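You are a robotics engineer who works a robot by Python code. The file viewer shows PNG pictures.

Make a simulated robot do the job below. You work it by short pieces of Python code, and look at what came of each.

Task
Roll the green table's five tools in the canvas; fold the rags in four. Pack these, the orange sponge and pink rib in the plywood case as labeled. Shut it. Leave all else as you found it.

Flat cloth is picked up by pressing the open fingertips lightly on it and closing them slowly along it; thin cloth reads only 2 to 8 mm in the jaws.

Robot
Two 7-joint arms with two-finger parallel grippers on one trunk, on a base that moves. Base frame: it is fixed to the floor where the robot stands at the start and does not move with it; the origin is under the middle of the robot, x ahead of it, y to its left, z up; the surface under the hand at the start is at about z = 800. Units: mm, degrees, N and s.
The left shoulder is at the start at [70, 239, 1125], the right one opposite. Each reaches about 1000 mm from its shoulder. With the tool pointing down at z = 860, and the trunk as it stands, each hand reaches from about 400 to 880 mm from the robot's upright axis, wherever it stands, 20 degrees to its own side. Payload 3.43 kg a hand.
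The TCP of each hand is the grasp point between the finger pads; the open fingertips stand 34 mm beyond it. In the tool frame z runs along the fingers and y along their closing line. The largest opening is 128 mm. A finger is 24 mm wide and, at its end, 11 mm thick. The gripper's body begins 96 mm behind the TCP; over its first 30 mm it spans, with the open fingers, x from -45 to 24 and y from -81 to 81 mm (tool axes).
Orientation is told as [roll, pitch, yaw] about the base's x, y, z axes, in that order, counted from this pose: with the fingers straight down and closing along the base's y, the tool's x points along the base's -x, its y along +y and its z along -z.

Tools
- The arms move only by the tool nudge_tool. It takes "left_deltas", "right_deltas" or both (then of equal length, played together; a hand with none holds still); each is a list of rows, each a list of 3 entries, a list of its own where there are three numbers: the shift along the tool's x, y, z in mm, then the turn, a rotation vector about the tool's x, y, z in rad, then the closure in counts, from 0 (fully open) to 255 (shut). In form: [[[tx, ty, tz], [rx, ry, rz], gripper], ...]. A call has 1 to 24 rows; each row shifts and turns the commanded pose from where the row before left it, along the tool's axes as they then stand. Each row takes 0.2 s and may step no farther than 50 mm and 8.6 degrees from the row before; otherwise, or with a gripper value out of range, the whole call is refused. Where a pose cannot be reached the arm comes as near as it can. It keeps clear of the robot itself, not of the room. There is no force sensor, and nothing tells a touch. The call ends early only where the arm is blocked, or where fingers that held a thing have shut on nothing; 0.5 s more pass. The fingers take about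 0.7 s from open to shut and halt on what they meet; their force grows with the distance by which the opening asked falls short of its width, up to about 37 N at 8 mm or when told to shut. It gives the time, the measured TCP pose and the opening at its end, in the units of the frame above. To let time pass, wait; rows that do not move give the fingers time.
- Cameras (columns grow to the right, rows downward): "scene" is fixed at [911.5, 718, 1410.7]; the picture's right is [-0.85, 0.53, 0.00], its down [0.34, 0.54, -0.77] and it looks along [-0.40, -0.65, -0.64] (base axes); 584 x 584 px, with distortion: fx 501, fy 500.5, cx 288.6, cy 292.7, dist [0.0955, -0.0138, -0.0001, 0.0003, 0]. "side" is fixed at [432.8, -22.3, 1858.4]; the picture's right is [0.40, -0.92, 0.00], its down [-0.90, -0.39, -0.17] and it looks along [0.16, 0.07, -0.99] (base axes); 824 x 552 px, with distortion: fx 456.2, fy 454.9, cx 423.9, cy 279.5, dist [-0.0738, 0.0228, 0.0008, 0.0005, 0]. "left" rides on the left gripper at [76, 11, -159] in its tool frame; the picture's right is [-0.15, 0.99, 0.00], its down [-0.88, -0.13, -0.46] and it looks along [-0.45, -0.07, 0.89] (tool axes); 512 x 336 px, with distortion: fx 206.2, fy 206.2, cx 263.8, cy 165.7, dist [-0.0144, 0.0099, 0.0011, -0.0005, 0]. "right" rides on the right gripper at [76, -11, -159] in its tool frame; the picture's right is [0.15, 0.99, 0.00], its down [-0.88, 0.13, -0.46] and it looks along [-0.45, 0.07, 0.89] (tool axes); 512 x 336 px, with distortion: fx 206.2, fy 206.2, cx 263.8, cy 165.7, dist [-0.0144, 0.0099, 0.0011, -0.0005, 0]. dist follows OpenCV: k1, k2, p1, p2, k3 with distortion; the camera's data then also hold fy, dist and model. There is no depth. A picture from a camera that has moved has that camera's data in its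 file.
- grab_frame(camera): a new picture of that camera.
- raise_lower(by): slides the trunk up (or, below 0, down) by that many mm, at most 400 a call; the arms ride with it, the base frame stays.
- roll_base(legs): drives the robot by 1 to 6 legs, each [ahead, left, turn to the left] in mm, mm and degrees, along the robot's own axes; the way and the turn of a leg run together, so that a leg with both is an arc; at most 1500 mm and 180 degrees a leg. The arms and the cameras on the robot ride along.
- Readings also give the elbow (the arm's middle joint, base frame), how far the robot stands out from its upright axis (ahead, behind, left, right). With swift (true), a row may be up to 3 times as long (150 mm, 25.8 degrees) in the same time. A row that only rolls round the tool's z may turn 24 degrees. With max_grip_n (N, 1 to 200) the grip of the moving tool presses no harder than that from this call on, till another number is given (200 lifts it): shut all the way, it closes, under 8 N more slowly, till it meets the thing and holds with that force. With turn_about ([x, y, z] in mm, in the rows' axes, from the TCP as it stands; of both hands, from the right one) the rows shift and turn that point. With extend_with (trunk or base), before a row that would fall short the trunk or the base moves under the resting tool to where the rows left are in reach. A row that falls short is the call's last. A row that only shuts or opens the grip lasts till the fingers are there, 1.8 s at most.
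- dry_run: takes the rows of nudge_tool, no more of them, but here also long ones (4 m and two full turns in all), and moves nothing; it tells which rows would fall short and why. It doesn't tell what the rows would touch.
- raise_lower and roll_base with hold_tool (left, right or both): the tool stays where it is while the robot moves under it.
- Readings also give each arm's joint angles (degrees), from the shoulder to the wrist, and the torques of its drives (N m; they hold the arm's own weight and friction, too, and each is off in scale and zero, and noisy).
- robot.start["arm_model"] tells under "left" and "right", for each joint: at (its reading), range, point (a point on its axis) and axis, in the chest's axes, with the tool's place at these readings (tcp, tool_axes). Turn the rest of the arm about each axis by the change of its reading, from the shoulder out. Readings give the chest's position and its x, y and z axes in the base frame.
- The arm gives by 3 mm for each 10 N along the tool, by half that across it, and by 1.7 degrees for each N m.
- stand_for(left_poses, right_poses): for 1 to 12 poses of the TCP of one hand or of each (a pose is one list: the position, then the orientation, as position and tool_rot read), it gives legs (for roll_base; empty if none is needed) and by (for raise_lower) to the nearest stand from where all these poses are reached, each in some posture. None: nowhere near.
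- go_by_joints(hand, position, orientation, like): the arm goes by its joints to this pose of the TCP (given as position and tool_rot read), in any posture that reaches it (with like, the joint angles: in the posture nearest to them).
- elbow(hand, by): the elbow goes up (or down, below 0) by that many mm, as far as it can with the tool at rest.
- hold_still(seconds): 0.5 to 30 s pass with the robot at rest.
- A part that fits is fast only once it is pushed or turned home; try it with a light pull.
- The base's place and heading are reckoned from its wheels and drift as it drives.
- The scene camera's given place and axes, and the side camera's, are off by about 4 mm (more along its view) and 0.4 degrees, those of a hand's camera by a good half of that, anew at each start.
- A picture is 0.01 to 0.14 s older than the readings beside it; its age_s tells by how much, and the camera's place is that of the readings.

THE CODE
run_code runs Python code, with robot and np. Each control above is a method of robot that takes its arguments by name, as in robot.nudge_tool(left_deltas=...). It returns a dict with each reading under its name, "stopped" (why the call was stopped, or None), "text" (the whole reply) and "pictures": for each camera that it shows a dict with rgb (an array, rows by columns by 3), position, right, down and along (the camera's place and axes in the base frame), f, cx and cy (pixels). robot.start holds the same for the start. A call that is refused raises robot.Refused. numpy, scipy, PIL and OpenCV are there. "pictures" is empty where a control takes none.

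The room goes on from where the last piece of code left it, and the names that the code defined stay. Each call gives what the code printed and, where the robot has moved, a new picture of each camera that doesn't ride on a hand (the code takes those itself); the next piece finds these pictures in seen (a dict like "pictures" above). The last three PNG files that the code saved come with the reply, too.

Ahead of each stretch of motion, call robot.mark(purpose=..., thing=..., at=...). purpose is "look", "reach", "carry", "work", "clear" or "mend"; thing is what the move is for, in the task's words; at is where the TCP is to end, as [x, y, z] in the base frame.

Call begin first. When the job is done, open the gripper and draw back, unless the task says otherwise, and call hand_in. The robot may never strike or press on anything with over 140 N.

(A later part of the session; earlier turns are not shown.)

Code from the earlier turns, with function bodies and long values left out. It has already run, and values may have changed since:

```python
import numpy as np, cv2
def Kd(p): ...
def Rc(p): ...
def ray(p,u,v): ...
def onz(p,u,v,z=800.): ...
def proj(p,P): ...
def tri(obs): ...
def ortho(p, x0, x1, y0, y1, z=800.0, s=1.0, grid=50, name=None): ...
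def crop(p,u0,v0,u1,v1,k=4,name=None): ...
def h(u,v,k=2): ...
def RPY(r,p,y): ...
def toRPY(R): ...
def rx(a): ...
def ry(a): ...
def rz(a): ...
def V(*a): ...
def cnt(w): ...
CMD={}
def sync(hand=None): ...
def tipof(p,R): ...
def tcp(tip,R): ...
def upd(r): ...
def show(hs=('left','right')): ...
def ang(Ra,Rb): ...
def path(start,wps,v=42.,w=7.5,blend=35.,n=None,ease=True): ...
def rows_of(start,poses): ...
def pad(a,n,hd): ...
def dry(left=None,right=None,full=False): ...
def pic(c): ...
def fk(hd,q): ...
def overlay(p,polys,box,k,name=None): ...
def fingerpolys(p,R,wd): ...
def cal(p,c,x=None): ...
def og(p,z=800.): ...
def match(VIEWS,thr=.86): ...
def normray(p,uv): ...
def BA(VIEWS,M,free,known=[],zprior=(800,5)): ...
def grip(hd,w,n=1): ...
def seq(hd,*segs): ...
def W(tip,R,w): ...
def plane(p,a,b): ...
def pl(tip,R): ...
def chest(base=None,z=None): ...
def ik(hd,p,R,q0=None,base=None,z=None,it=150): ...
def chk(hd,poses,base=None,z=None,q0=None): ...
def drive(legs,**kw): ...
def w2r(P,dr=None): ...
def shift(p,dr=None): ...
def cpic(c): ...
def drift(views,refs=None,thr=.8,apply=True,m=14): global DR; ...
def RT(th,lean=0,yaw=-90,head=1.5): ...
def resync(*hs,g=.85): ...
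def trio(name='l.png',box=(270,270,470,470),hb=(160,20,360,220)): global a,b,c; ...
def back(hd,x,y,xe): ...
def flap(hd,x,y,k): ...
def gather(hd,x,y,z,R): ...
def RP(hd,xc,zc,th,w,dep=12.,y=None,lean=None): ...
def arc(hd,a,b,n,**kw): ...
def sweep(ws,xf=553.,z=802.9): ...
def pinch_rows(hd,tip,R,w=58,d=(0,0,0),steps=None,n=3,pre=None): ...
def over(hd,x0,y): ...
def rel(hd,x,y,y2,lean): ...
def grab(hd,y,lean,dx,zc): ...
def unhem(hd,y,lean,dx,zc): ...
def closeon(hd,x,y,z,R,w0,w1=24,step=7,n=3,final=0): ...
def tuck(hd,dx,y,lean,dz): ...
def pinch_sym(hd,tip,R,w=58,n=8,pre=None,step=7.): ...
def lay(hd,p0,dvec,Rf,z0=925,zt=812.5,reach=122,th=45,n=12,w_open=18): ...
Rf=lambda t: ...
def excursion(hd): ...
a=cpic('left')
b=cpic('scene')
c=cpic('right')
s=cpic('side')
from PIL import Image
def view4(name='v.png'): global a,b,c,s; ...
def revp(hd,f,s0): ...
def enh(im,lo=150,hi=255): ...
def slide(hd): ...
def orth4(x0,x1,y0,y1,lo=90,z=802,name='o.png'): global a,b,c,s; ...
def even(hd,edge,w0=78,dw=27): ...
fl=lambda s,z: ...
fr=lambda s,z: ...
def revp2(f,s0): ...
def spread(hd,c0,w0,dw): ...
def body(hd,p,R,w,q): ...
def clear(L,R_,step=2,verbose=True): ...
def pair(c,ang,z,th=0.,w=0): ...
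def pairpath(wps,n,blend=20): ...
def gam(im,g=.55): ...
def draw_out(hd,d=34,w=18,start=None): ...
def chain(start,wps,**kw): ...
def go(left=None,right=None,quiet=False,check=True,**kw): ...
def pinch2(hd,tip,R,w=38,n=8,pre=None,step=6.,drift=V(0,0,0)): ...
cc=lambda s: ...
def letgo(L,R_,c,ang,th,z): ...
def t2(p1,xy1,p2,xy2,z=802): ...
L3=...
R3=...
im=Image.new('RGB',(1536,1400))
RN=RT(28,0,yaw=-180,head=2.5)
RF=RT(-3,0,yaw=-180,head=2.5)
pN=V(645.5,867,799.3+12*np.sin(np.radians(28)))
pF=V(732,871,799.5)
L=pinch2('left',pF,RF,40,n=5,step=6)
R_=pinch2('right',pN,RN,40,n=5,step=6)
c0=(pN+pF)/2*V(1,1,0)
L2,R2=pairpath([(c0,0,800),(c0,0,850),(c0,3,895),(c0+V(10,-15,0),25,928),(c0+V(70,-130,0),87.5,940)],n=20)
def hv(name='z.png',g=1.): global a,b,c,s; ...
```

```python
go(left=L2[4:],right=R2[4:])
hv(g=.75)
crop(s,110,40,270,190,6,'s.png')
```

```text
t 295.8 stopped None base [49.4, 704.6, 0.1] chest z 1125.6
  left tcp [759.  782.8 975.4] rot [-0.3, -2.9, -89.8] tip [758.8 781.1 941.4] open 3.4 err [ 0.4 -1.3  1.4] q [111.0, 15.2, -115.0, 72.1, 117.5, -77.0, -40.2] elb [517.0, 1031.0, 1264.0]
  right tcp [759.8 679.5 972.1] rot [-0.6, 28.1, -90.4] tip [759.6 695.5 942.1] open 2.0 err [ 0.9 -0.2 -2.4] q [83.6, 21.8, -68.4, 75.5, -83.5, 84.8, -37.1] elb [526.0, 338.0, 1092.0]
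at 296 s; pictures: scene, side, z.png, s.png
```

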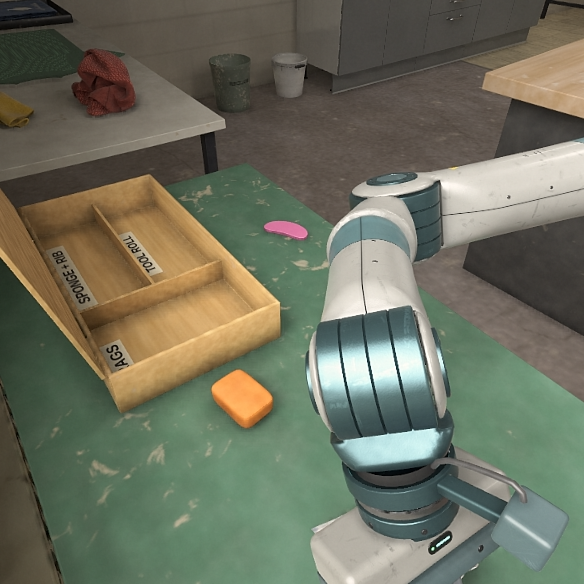

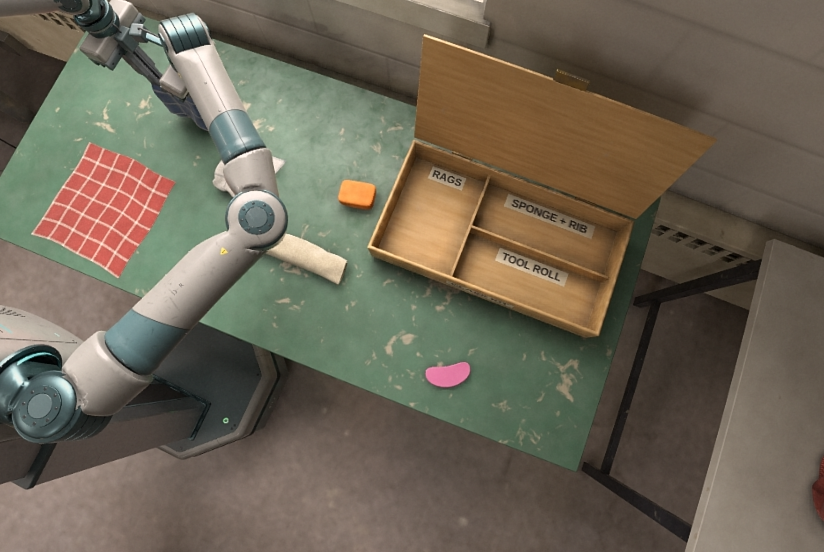

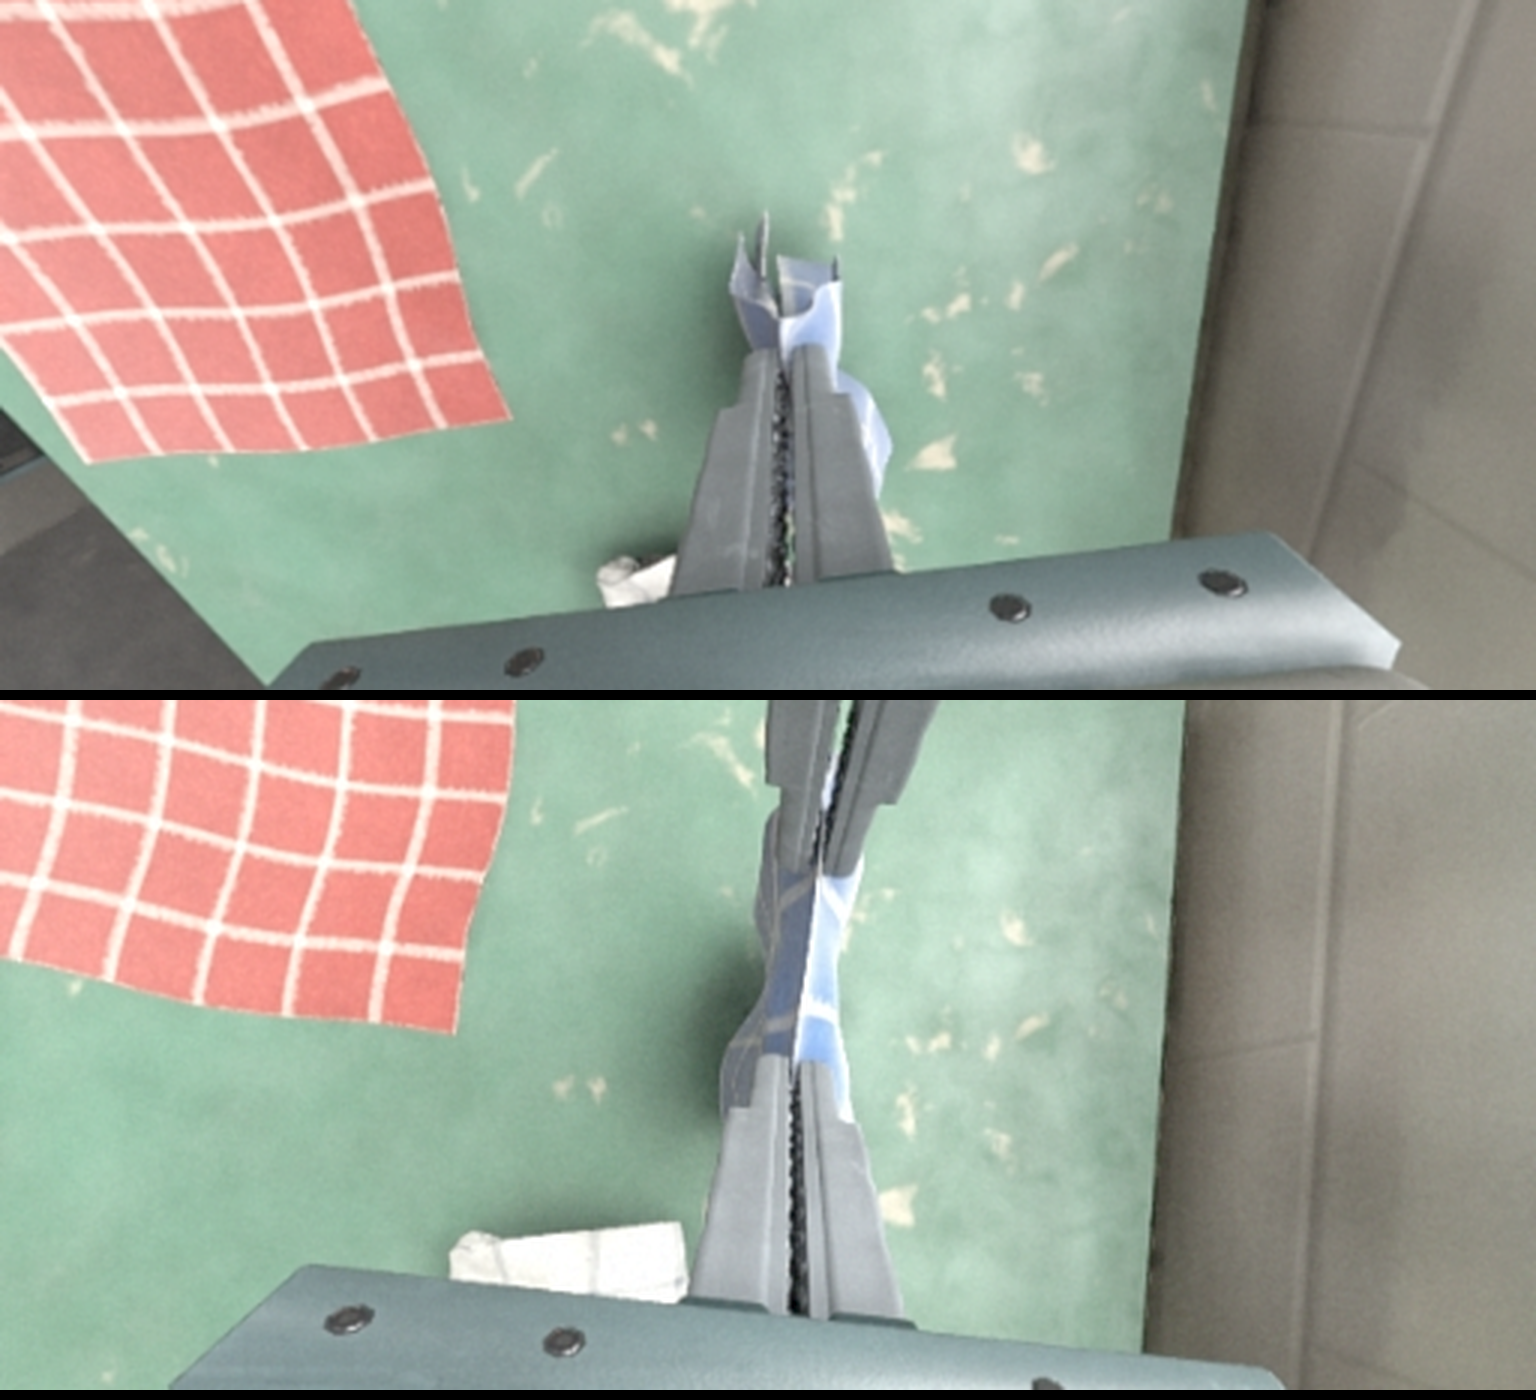

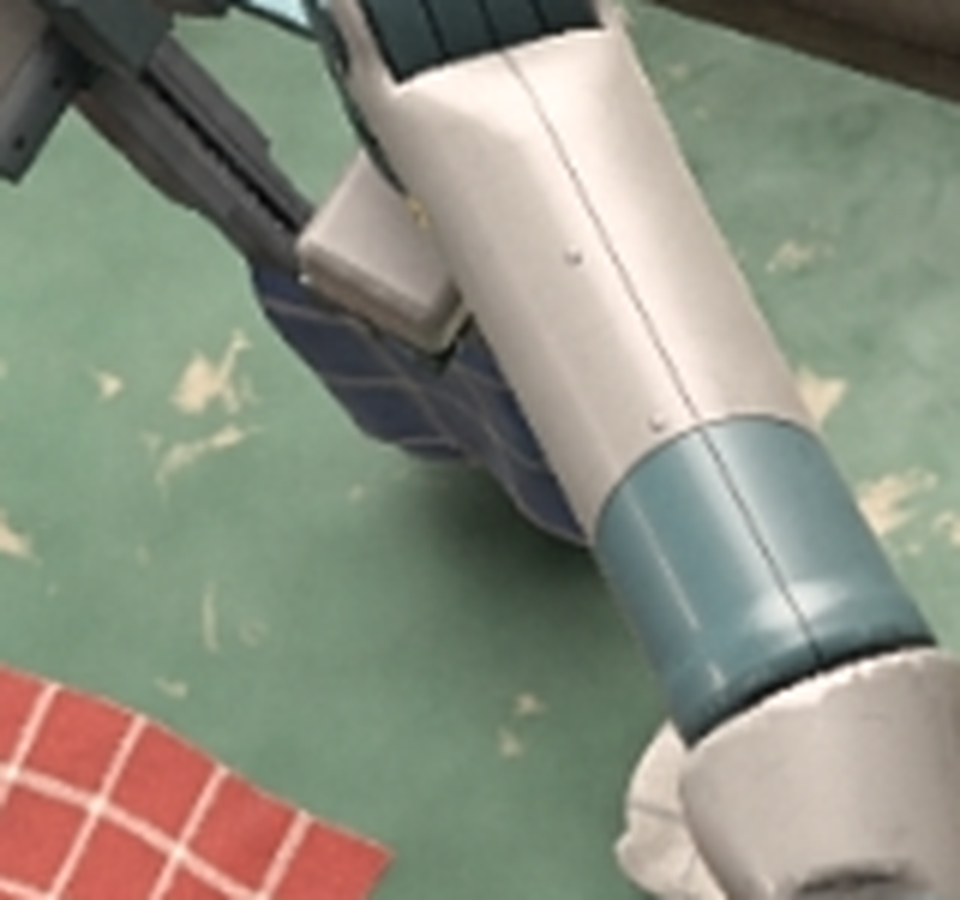

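```python
im=Image.new('RGB',(1920,960))
im.paste(ortho(a,290,610,695,1015,801,3,25),(0,0)); im.paste(ortho(s,290,610,695,1015,801,3,25),(960,0)); im.save('r.png')
c1=c0+V(70,-130,0); cc=lambda s_:c1+V(-s_,0,0)
L,R_=pairpath([(cc(0),87.5,940,0),(cc(14),87.5,926,16),(cc(48),87.5,898,27),(cc(92),87.5,855,36),(cc(130),87.5,813,42)],n=15)
letgo(L,R_,lambda d:cc(130+d),87.5,42,813)
clear(L,R_); dry(left=L,right=R_)
robot.mark(purpose='work',thing='blue rag',at=[float(v) for v in L[15][0]])
go(left=L[:16],right=R_[:16])
orth4(580,810,620,900,lo=0,z=805)
```

```text
[(0, 46, 12, 53, 0.0), (2, 46, 12, 53, 0.0), (4, 46, 12, 53, 0.0), (6, 46, 12, 53, 0.0), (8, 46, 12, 53, 0.0), (10, 46, 12, 53, 0.0), (12, 46, 12, 53, 0.0), (14, 46, 12, 53, 0.0), (16, 46, 12, 53, 0.0), (18, 46, 12, 53, 0.0), (19, 46, 12, 53, 0.0)]
q [ 109.   17. -129.  136.   38.  -77.   43.] [  63.   37.  -79.  136. -150.   73.   -4.]
every row is in reach
t 299.9 stopped None base [49.4, 704.6, 0.1] chest z 1125.4
  left tcp [604.7 782.1 840.4] rot [41.8, -2.1, -91.9] tip [627.3 780.4 815.1] open 3.4 err [-0.5 -2.   2.2] q [103.1, 19.7, -126.3, 132.9, 36.4, -78.1, 37.5] elb [525.0, 1067.0, 1200.0]
  right tcp [605.  678.9 837.7] rot [45.3, 20.5, -70.5] tip [625.  694.9 815.3] open 2.0 err [-0.  -0.8 -1. ] q [60.5, 37.4, -79.5, 131.8, -152.1, 69.2, -6.3] elb [434.0, 234.0, 954.0]
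at 300 s; pictures: scene, side, r.png, o.png
```

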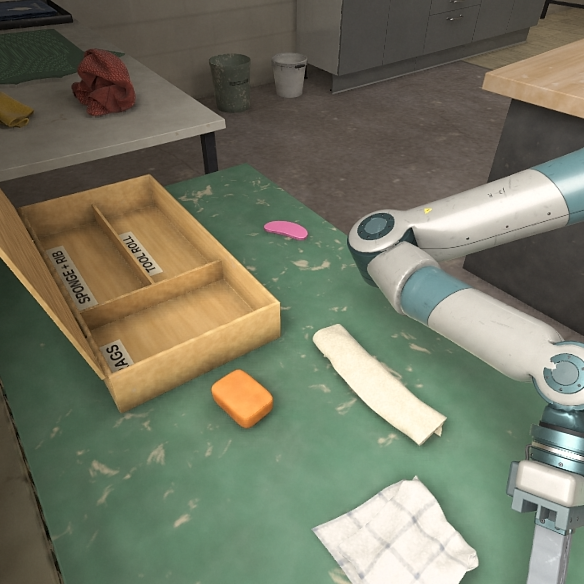

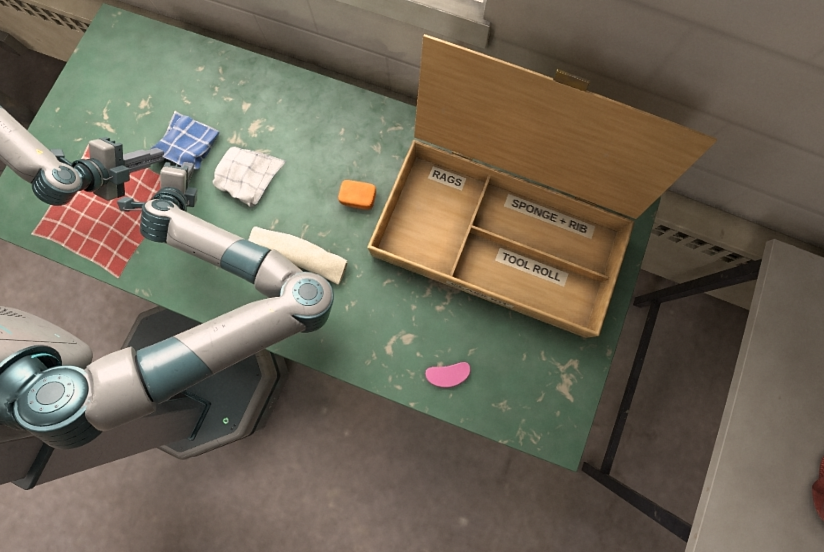

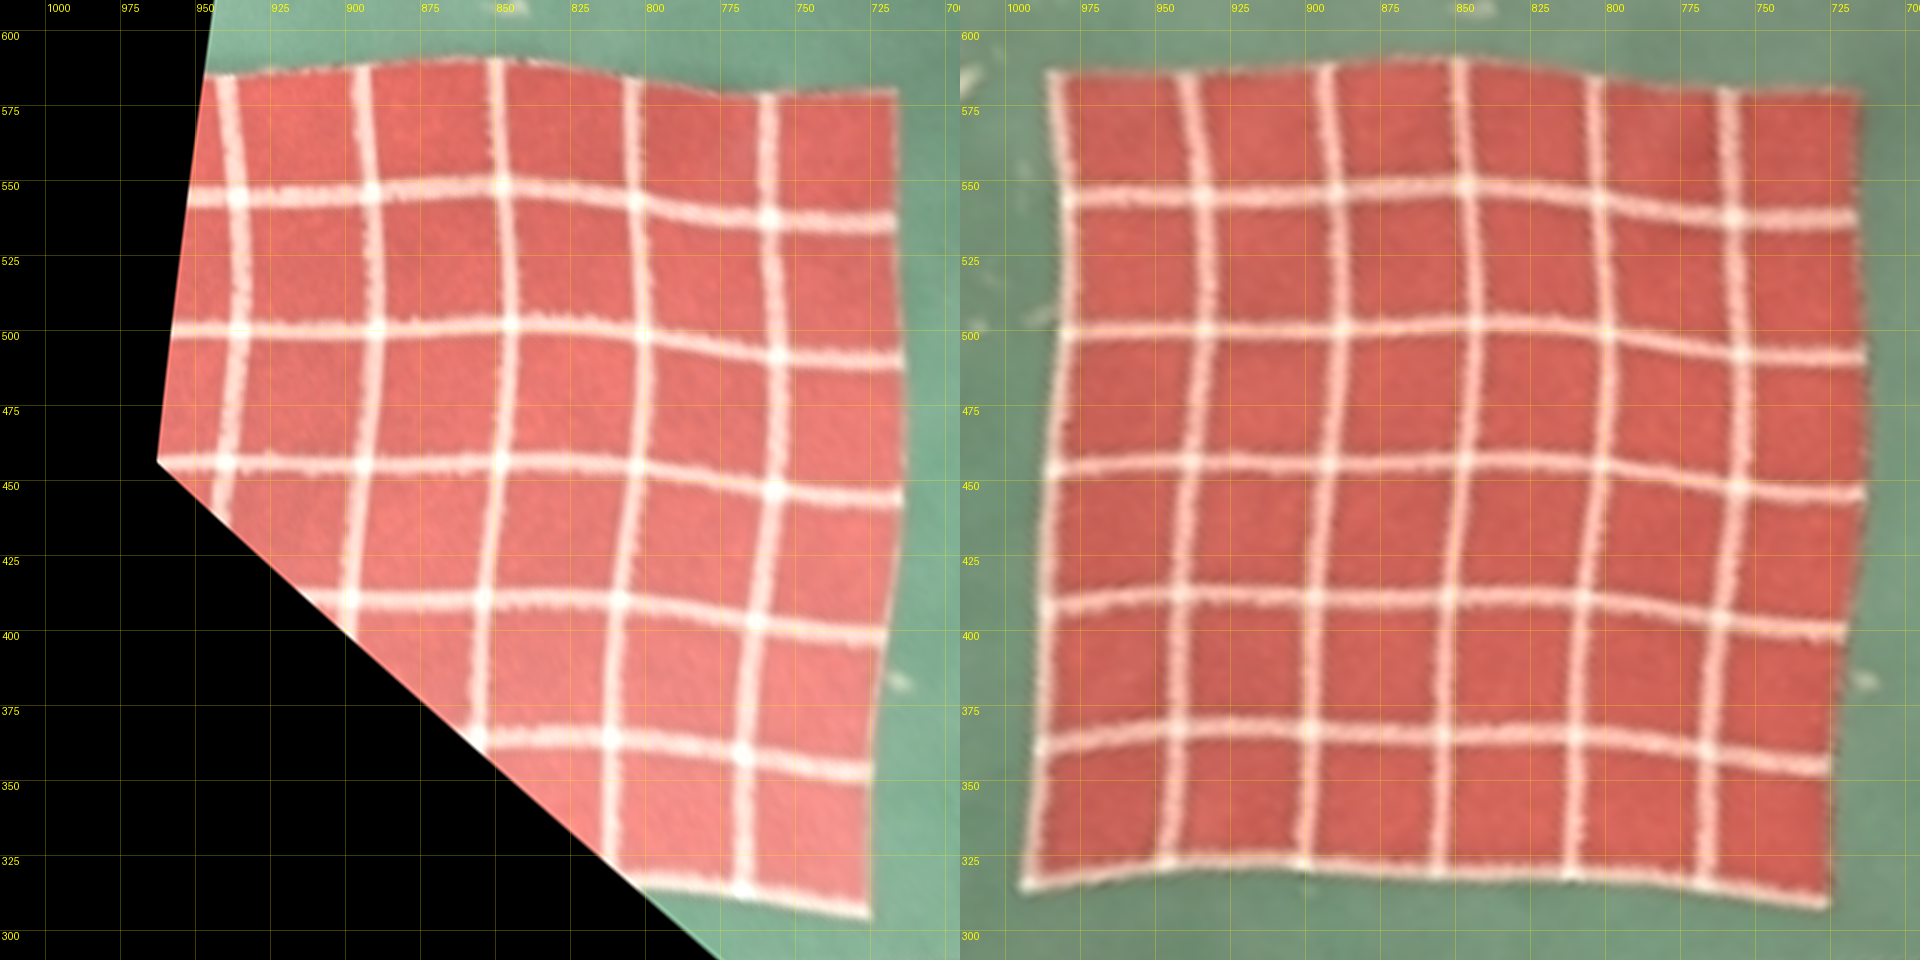

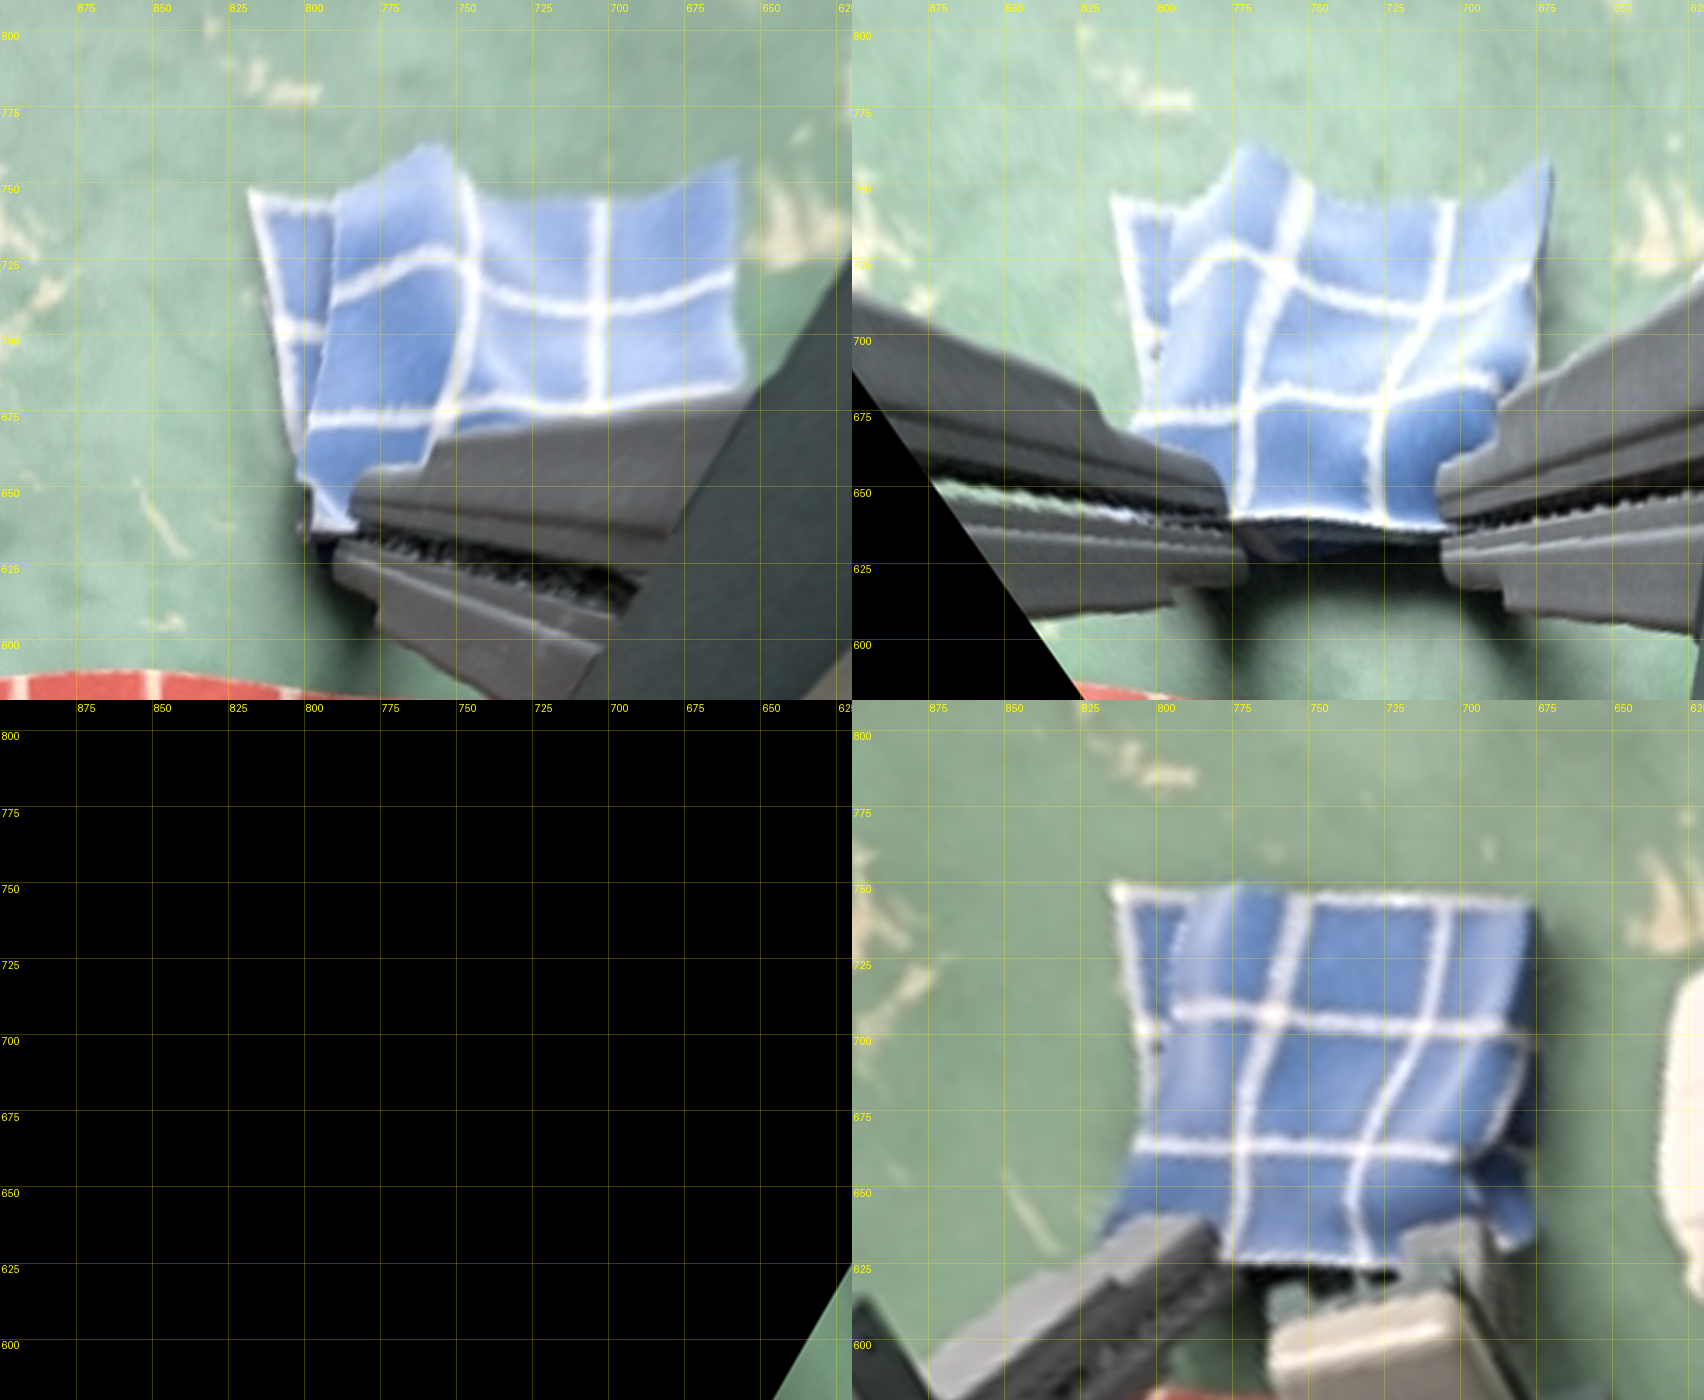

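```python
RR=RT(0,0,head=-2.3)
rL=V(453,938,799); rR=V(446,764,799)
tl,tr=L[16:],R_[16:]
keep={k:list(v) for k,v in CMD.items()}
CMD['left']=list(tl[-1]); CMD['right']=list(tr[-1])
Lp=pinch2('left',rL,RR,38,n=14,pre=[W(V(560,850,868),RT(24,0,head=-1),30),W(V(470,930,845),RT(3,0,head=-2.3),38)])
Rp=pinch2('right',rR,RR,38,n=14,pre=[W(V(555,718,868),RT(24,16,head=-1),30),W(V(462,758,845),RT(3,2,head=-2.3),38)])
CMD.update(keep)
L=tl+Lp; R_=tr+Rp
c0=V(449.5,851,0); PAIR={'left':(V(3.5,87.5,0),RR),'right':(V(-3.5,-87.5,0),RR)}
cc=lambda s_:c0+V(s_,-.04*s_,0)
L2,R2=pairpath([(cc(0),0,800,0),(cc(0),0,860,-2),(cc(3),0,924,-6),(cc(16),0,934,-12),(cc(34),0,906,-20),(cc(79),0,861,-31),(cc(128),0,812.5,-42)],n=20)
clear(L+L2,R_+R2,3); dry(left=L+L2,right=R_+R2)
```

```text
[(0, 46, 12, 53, 0.0), (3, 46, 12, 53, 0.0), (6, 42, 12, 53, 0.0), (9, 37, 12, 53, 0.0), (12, 35, 14, 53, 0.0), (15, 27, 14, 53, 0.0), (18, 23, 13, 53, 0.0), (21, 23, 13, 53, 0.1), (24, 23, 13, 53, 0.1), (27, 24, 13, 53, 0.0), (30, 24, 13, 53, 0.0), (33, 24, 13, 53, 0.0), (36, 24, 13, 53, 0.0), (39, 24, 13, 53, 0.0), (42, 24, 13, 53, 0.0), (45, 24, 13, 53, 0.0), (46, 24, 13, 53, 0.0)]
q [  99.   25. -128.   74.  136.  -94.  -58.] [ 79.  -0. -87.  55. -65. 109. -27.]
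every row is in reach
at 300 s; pictures: scene, side
```

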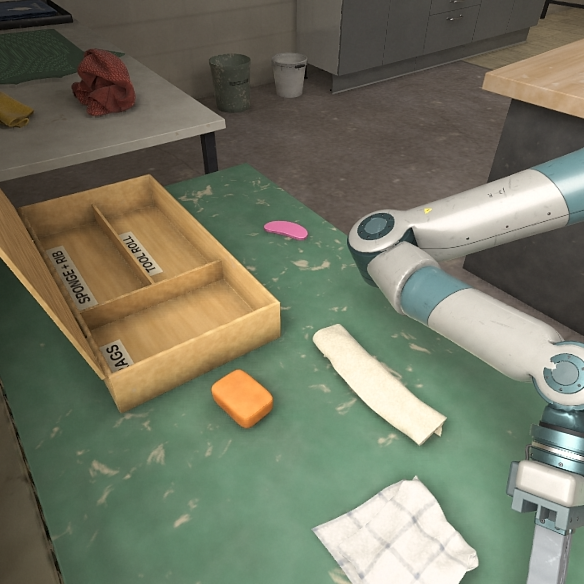

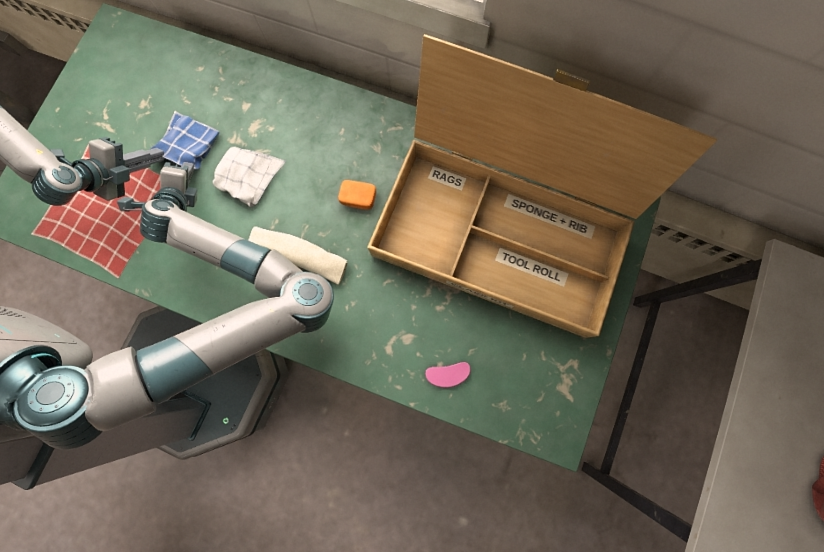

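```python
robot.mark(purpose='reach',thing='red rag',at=[float(v) for v in L[-1][0]])
go(left=L,right=R_)
hv()
```

```text
t 307.3 stopped None base [49.4, 704.6, 0.1] chest z 1124.4
  left tcp [451.4 936.5 835.5] rot [-0.1, -0.2, -92.0] tip [451.3 936.4 801.5] open 2.2 err [-1.6 -1.5  2.5] q [107.7, 48.0, -123.0, 140.1, 82.3, -68.3, -1.7] elb [417.0, 1247.0, 1201.0]
  right tcp [446.  764.1 835.5] rot [-0.2, 0.0, -92.4] tip [445.9 764.1 801.5] open 2.2 err [0.  0.1 2.5] q [78.8, 8.2, -87.9, 121.0, -99.4, 96.1, 24.5] elb [539.0, 440.0, 1042.0]
at 307 s; pictures: scene, side, z.png
```

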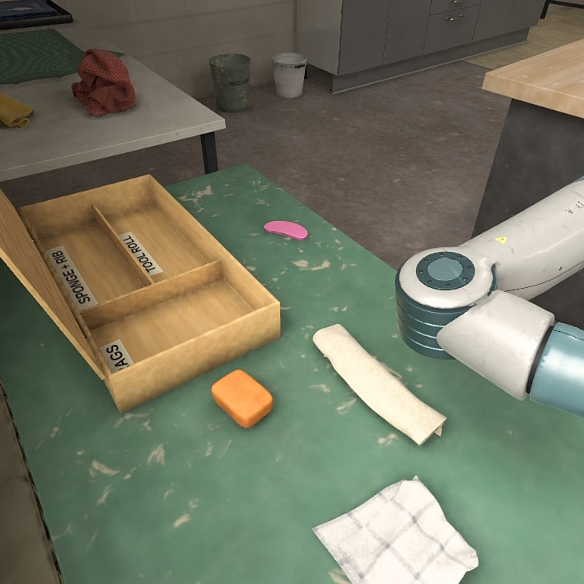

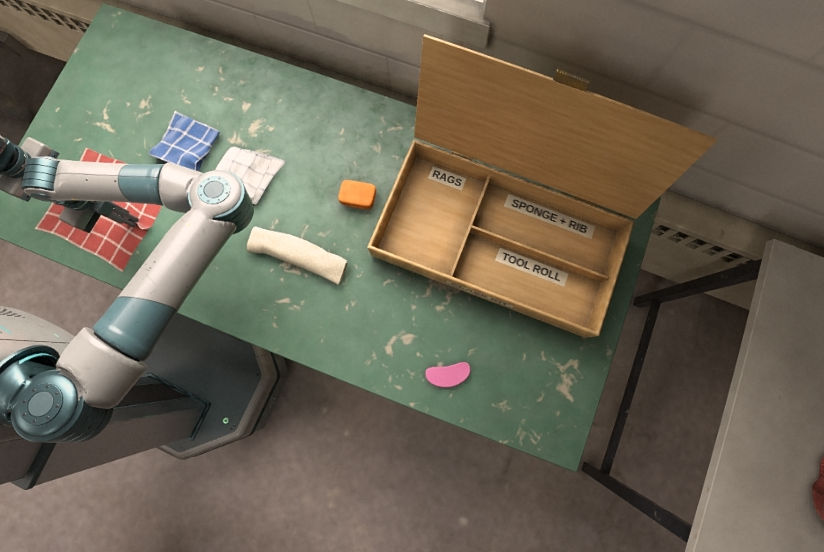

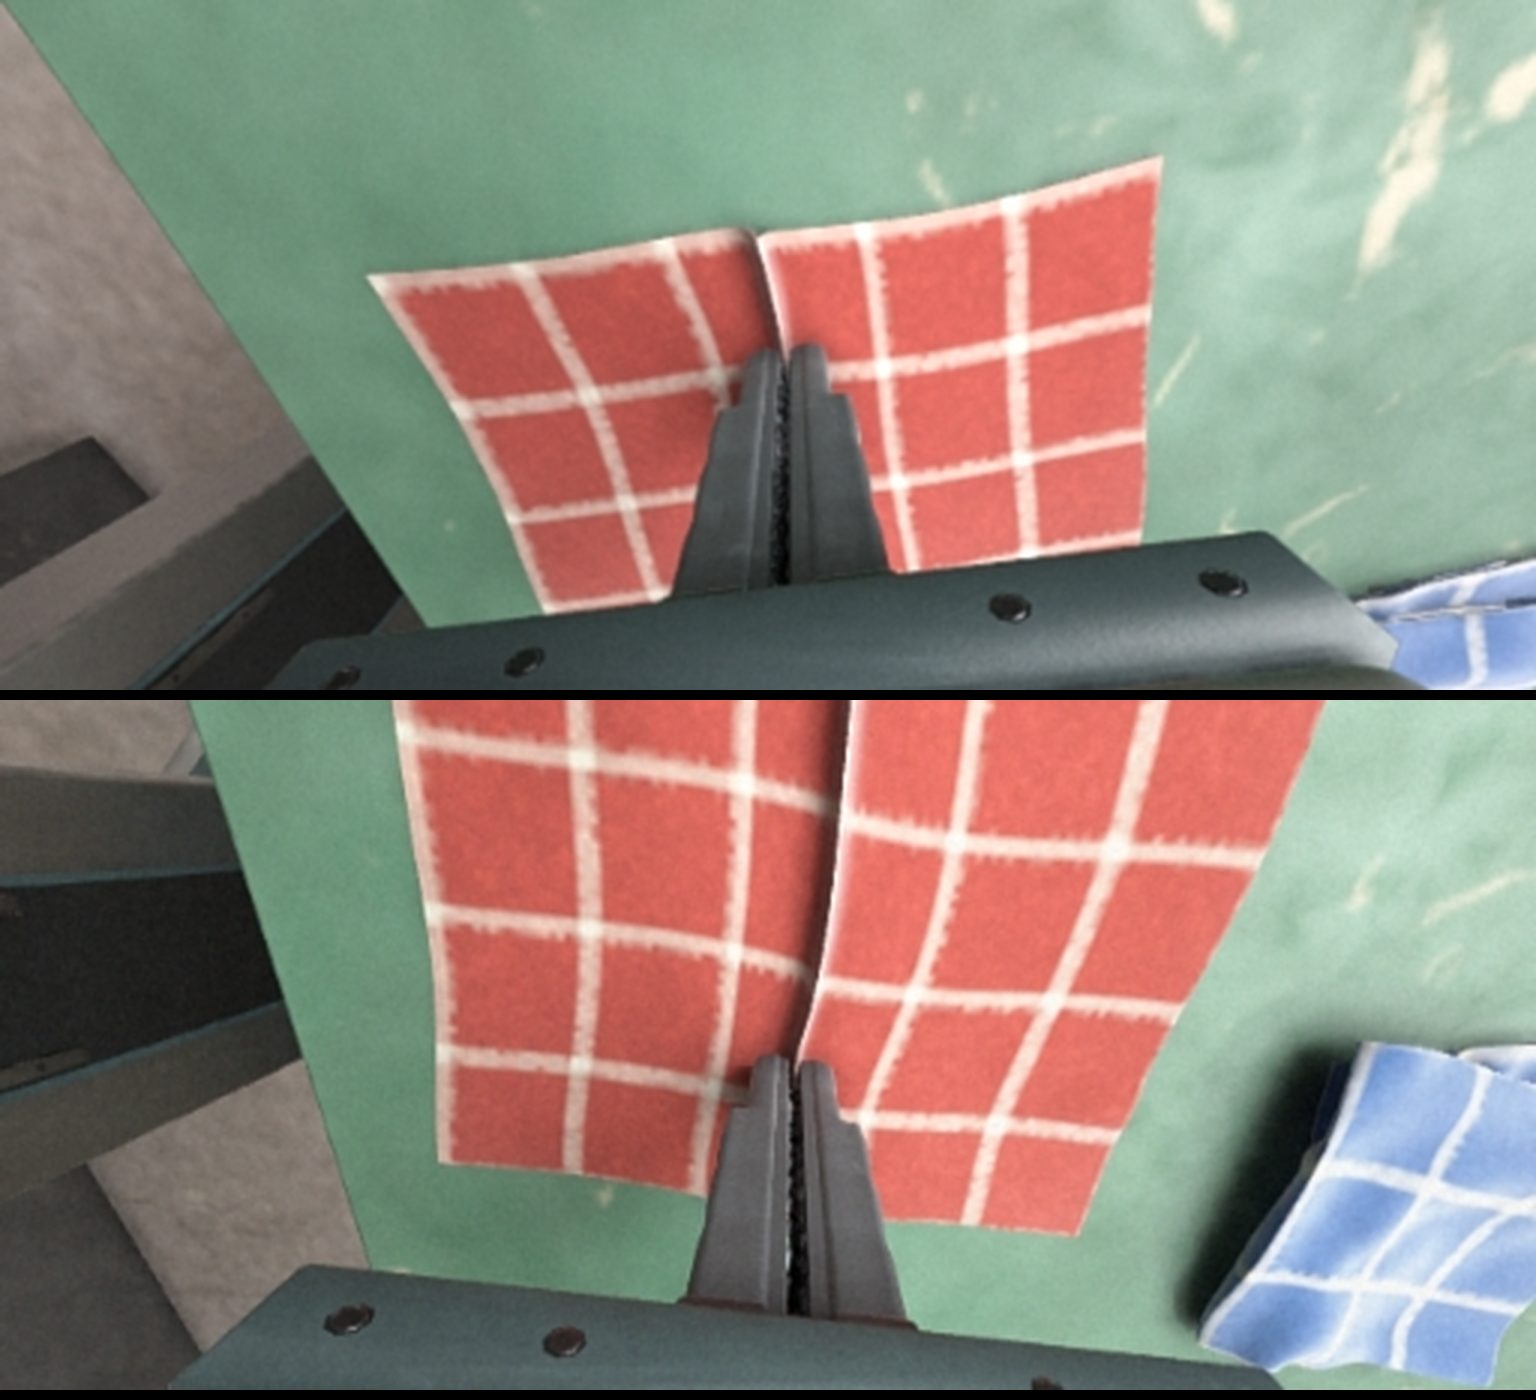

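```python
resync_=None
L,R_=pairpath([(cc(0),0,800,0),(cc(0),0,860,-2),(cc(3),0,924,-6),(cc(16),0,934,-12),(cc(34),0,906,-20),(cc(79),0,861,-31),(cc(126),0,812.5,-42)],n=21)
letgo(L,R_,lambda d:cc(126+d),0,-42,812.5)
L3=chain(L[-1],[W(V(600,925,872),RT(-32,0,yaw=-105,head=-2),26),W(V(590,885,872),RT(-21,0,yaw=-150,head=-2),38),W(V(576,849,850),RT(-16,0,yaw=-180,head=-2),40)],n=16,blend=30)
R3=chain(R_[-1],[W(V(570,765,874),RT(-24,0,yaw=-105,head=-2),26),W(V(500,805,872),RT(3,0,yaw=-150,head=-2),38),W(V(478,849,850),RT(14,0,yaw=-180,head=-2),40)],n=16,blend=30)
o=clear(L+L3,R_+R3); dry(left=L+L3,right=R_+R3)
assert min(k[1] for k in o)>12
robot.mark(purpose='work',thing='red rag',at=[float(v) for v in L[21][0]])
go(left=L[:22],right=R_[:22])
hv()
```

```text
[(0, 24, 13, 53, 0.0), (2, 24, 13, 53, 0.0), (4, 24, 13, 53, 0.0), (6, 24, 13, 53, 0.0), (8, 24, 13, 53, 0.0), (10, 24, 13, 53, 0.0), (12, 24, 13, 53, 0.1), (14, 24, 13, 53, 0.1), (16, 24, 13, 53, 0.0), (18, 24, 13, 53, 0.0), (20, 24, 13, 53, 0.0), (22, 24, 13, 53, 0.0), (24, 24, 13, 53, 0.0), (26, 22, 13, 53, 0.0), (28, 15, 13, 53, 0.0), (30, 11, 13, 53, 0.0), (32, 11, 24, 53, 0.0), (34, 19, 24, 53, 0.0), (36, 31, 24, 53, 0.0), (38, 39, 24, 53, 0.0), (40, 50, 24, 53, 0.0), (41, 52, 26, 53, 0.0)]
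q [  97.   31. -103.  101.  109.  -87. -115.] [  87.   -5.  -90.  113. -105.   98.  119.]
every row is in reach
Traceback (most recent call last):
  File "code101", line 7, in <module>
    assert min(k[1] for k in o)>12
           ^^^^^^^^^^^^^^^^^^^^^^^
AssertionError
at 307 s; pictures: scene, side
```

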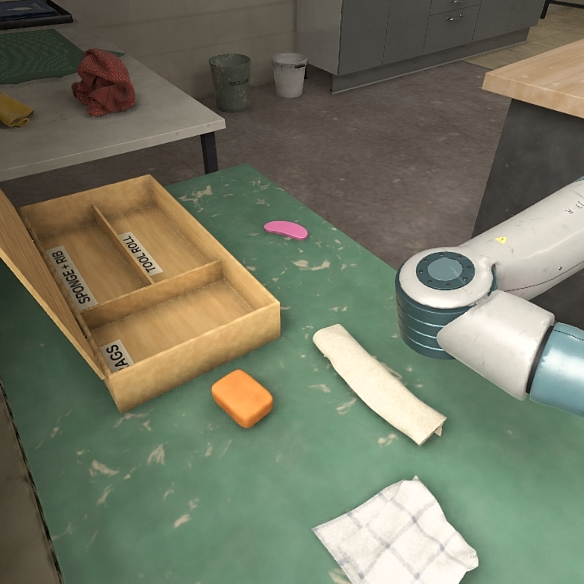

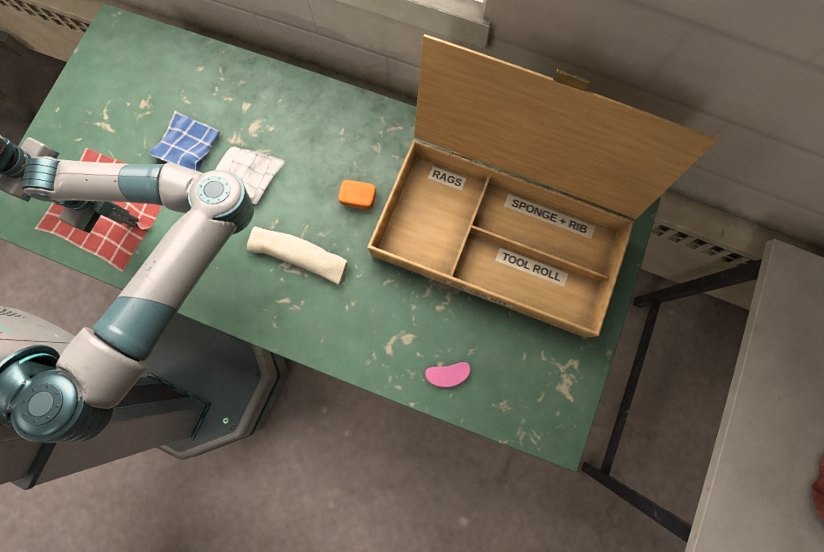

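```python
L3=chain(L[-1],[W(V(600,940,872),RT(-34,0,yaw=-103,head=-2),26),W(V(592,903,872),RT(-22,0,yaw=-148,head=-2),38),W(V(576,849,850),RT(-16,0,yaw=-180,head=-2),40)],n=16,blend=30)
R3=chain(R_[-1],[W(V(570,755,874),RT(-24,2,yaw=-108,head=-2),26),W(V(498,790,872),RT(3,1,yaw=-152,head=-2),38),W(V(478,849,850),RT(14,0,yaw=-180,head=-2),40)],n=16,blend=30)
o=clear(L+L3,R_+R3)
assert min(k[1] for k in o)>15
robot.mark(purpose='work',thing='red rag',at=[float(v) for v in L[21][0]])
go(left=L[:22],right=R_[:22])
hv()
```

```text
[(0, 24, 13, 53, 0.0), (2, 24, 13, 53, 0.0), (4, 24, 13, 53, 0.0), (6, 24, 13, 53, 0.0), (8, 24, 13, 53, 0.0), (10, 24, 13, 53, 0.0), (12, 24, 13, 53, 0.1), (14, 24, 13, 53, 0.1), (16, 24, 13, 53, 0.0), (18, 24, 13, 53, 0.0), (20, 24, 13, 53, 0.0), (22, 24, 13, 53, 0.0), (24, 24, 13, 53, 0.0), (26, 26, 13, 53, 0.0), (28, 37, 26, 53, 0.0), (30, 37, 13, 53, 0.0), (32, 36, 28, 53, 0.0), (34, 40, 28, 53, 0.0), (36, 46, 26, 53, 0.0), (38, 43, 26, 53, 0.0), (40, 50, 26, 53, 0.0), (41, 52, 26, 53, 0.0)]
q [  97.   31. -103.  101.  109.  -87. -115.] [  87.   -5.  -90.  113. -105.   98.  119.]
t 312.3 stopped None base [49.4, 704.6, 0.1] chest z 1123.8
  left tcp [600.1 932.7 837.2] rot [-42.0, -1.6, -91.2] tip [577.3 932.5 811.9] open 2.2 err [-1.5 -0.7  1.8] q [95.5, 28.7, -118.3, 76.6, 129.7, -97.6, -51.6] elb [508.0, 1128.0, 1146.0]
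  right tcp [596.4 758.9 838.1] rot [-42.5, -1.8, -91.9] tip [573.4 758.9 813. ] open 2.2 err [ 0.1  0.5 -2. ] q [81.9, 0.8, -93.4, 57.5, -59.1, 105.5, -27.5] elb [543.0, 495.0, 1062.0]
at 312 s; pictures: scene, side, z.png
```

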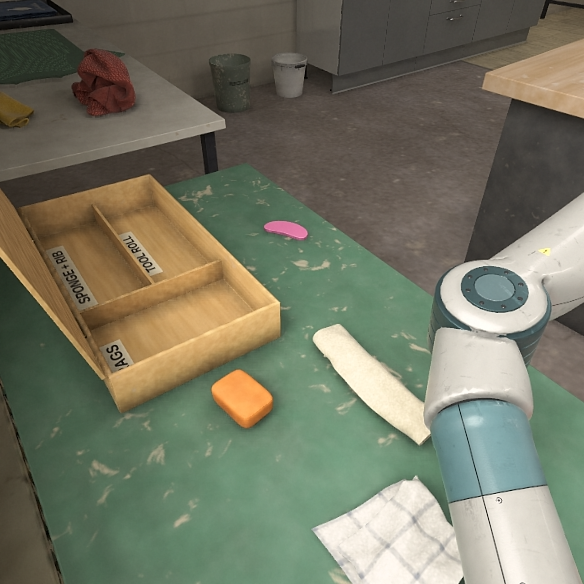

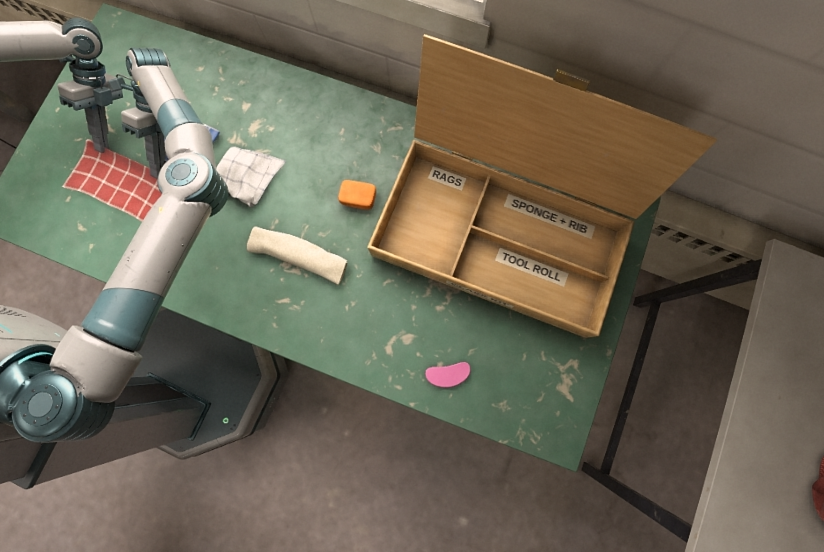

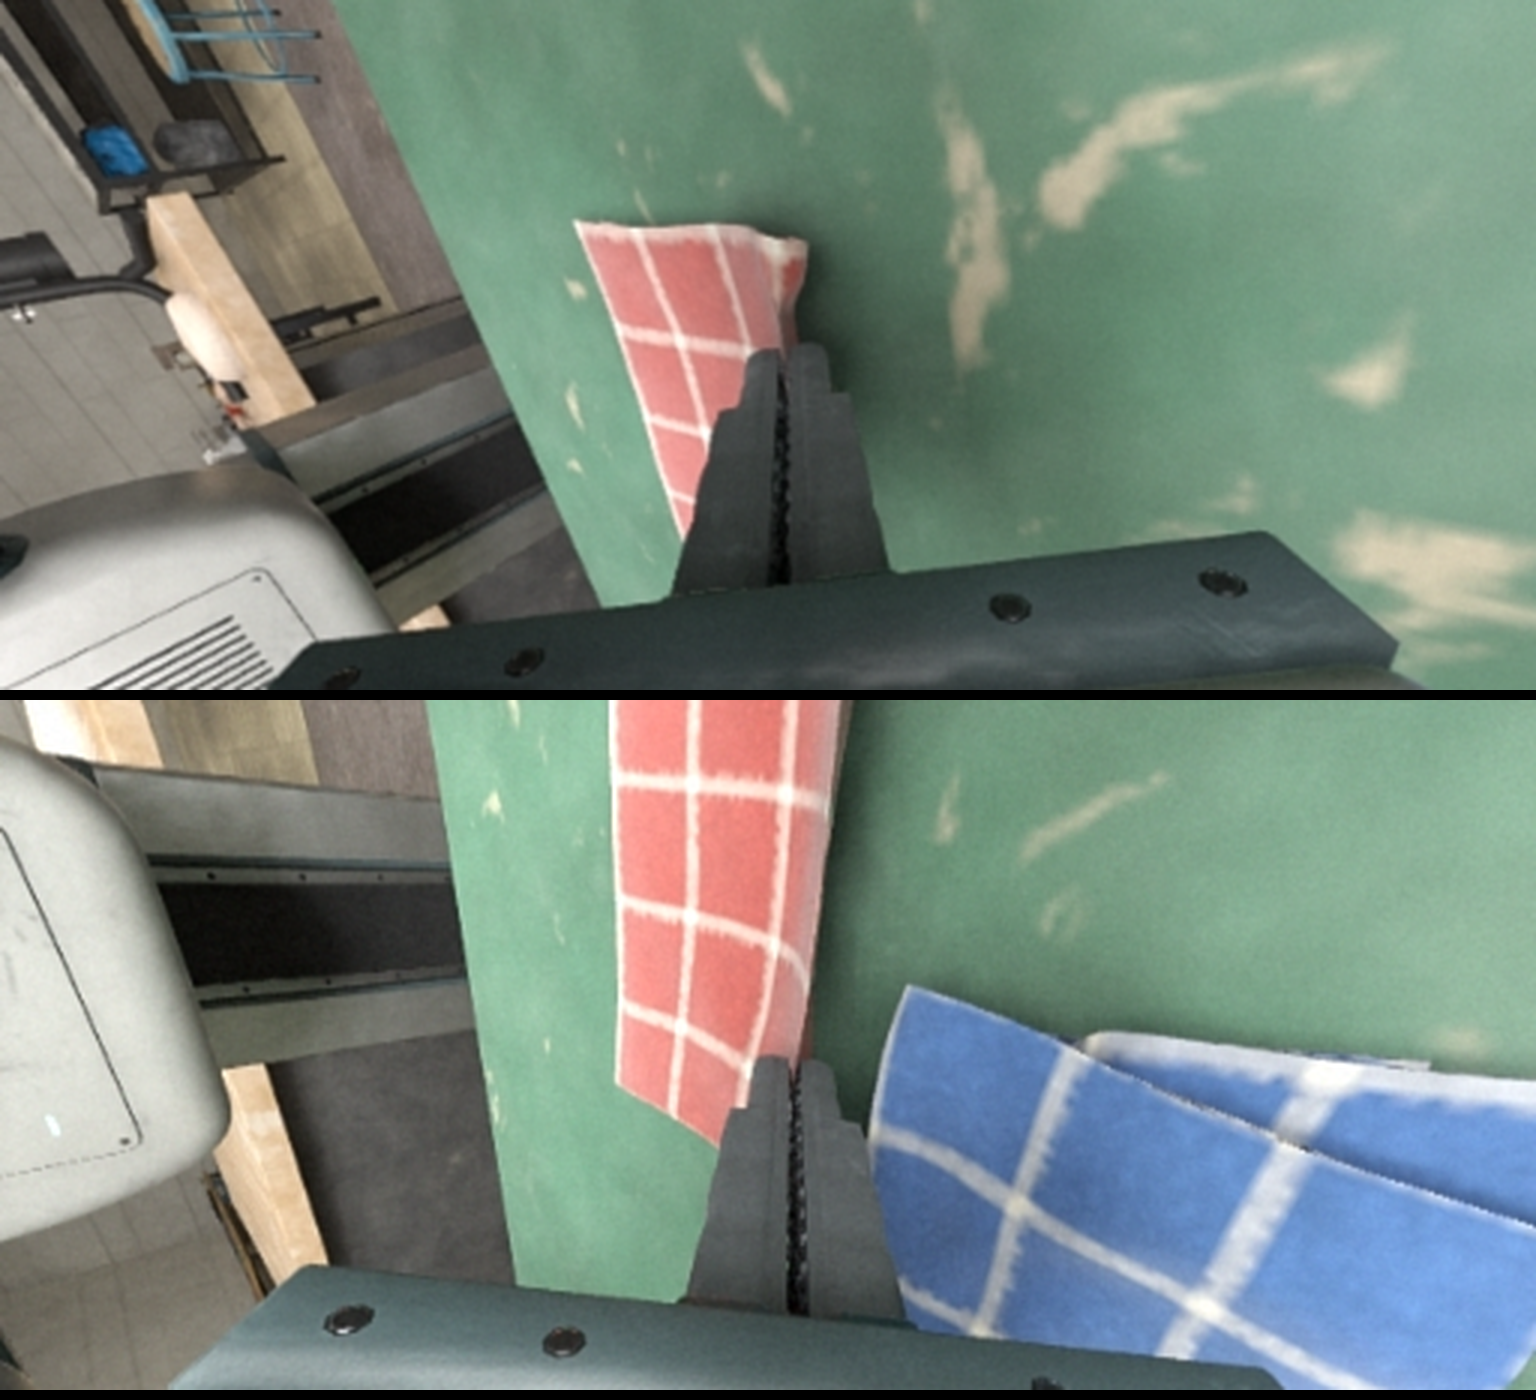

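```python
tl=L[22:]; tr=[(p+V(0,0,.8),R,13) for p,R,w in R_[22:]]
robot.mark(purpose='reach',thing='red rag',at=[576,849,833])
go(left=tl+L3,right=tr+R3)
orth4(420,780,650,1010,lo=0,z=802); hv()
```

```text
t 317.1 stopped None base [49.4, 704.6, 0.1] chest z 1125.1
  left tcp [585.  847.8 884.1] rot [0.2, -16.2, 178.3] tip [575.5 848.  851.5] open 38.5 err [-0.4 -0.9  1.4] q [97.0, 31.6, -101.8, 102.0, 109.0, -87.0, -113.8] elb [499.0, 1145.0, 1165.0]
  right tcp [470.  849.4 881.4] rot [-0.1, 13.5, 178.0] tip [477.9 849.2 848.3] open 41.0 err [ 0.2  0.1 -1.6] q [112.5, -9.5, -110.3, 113.6, -90.4, 66.9, 123.5] elb [509.0, 569.0, 1275.0]
at 317 s; pictures: scene, side, o.png, z.png
```

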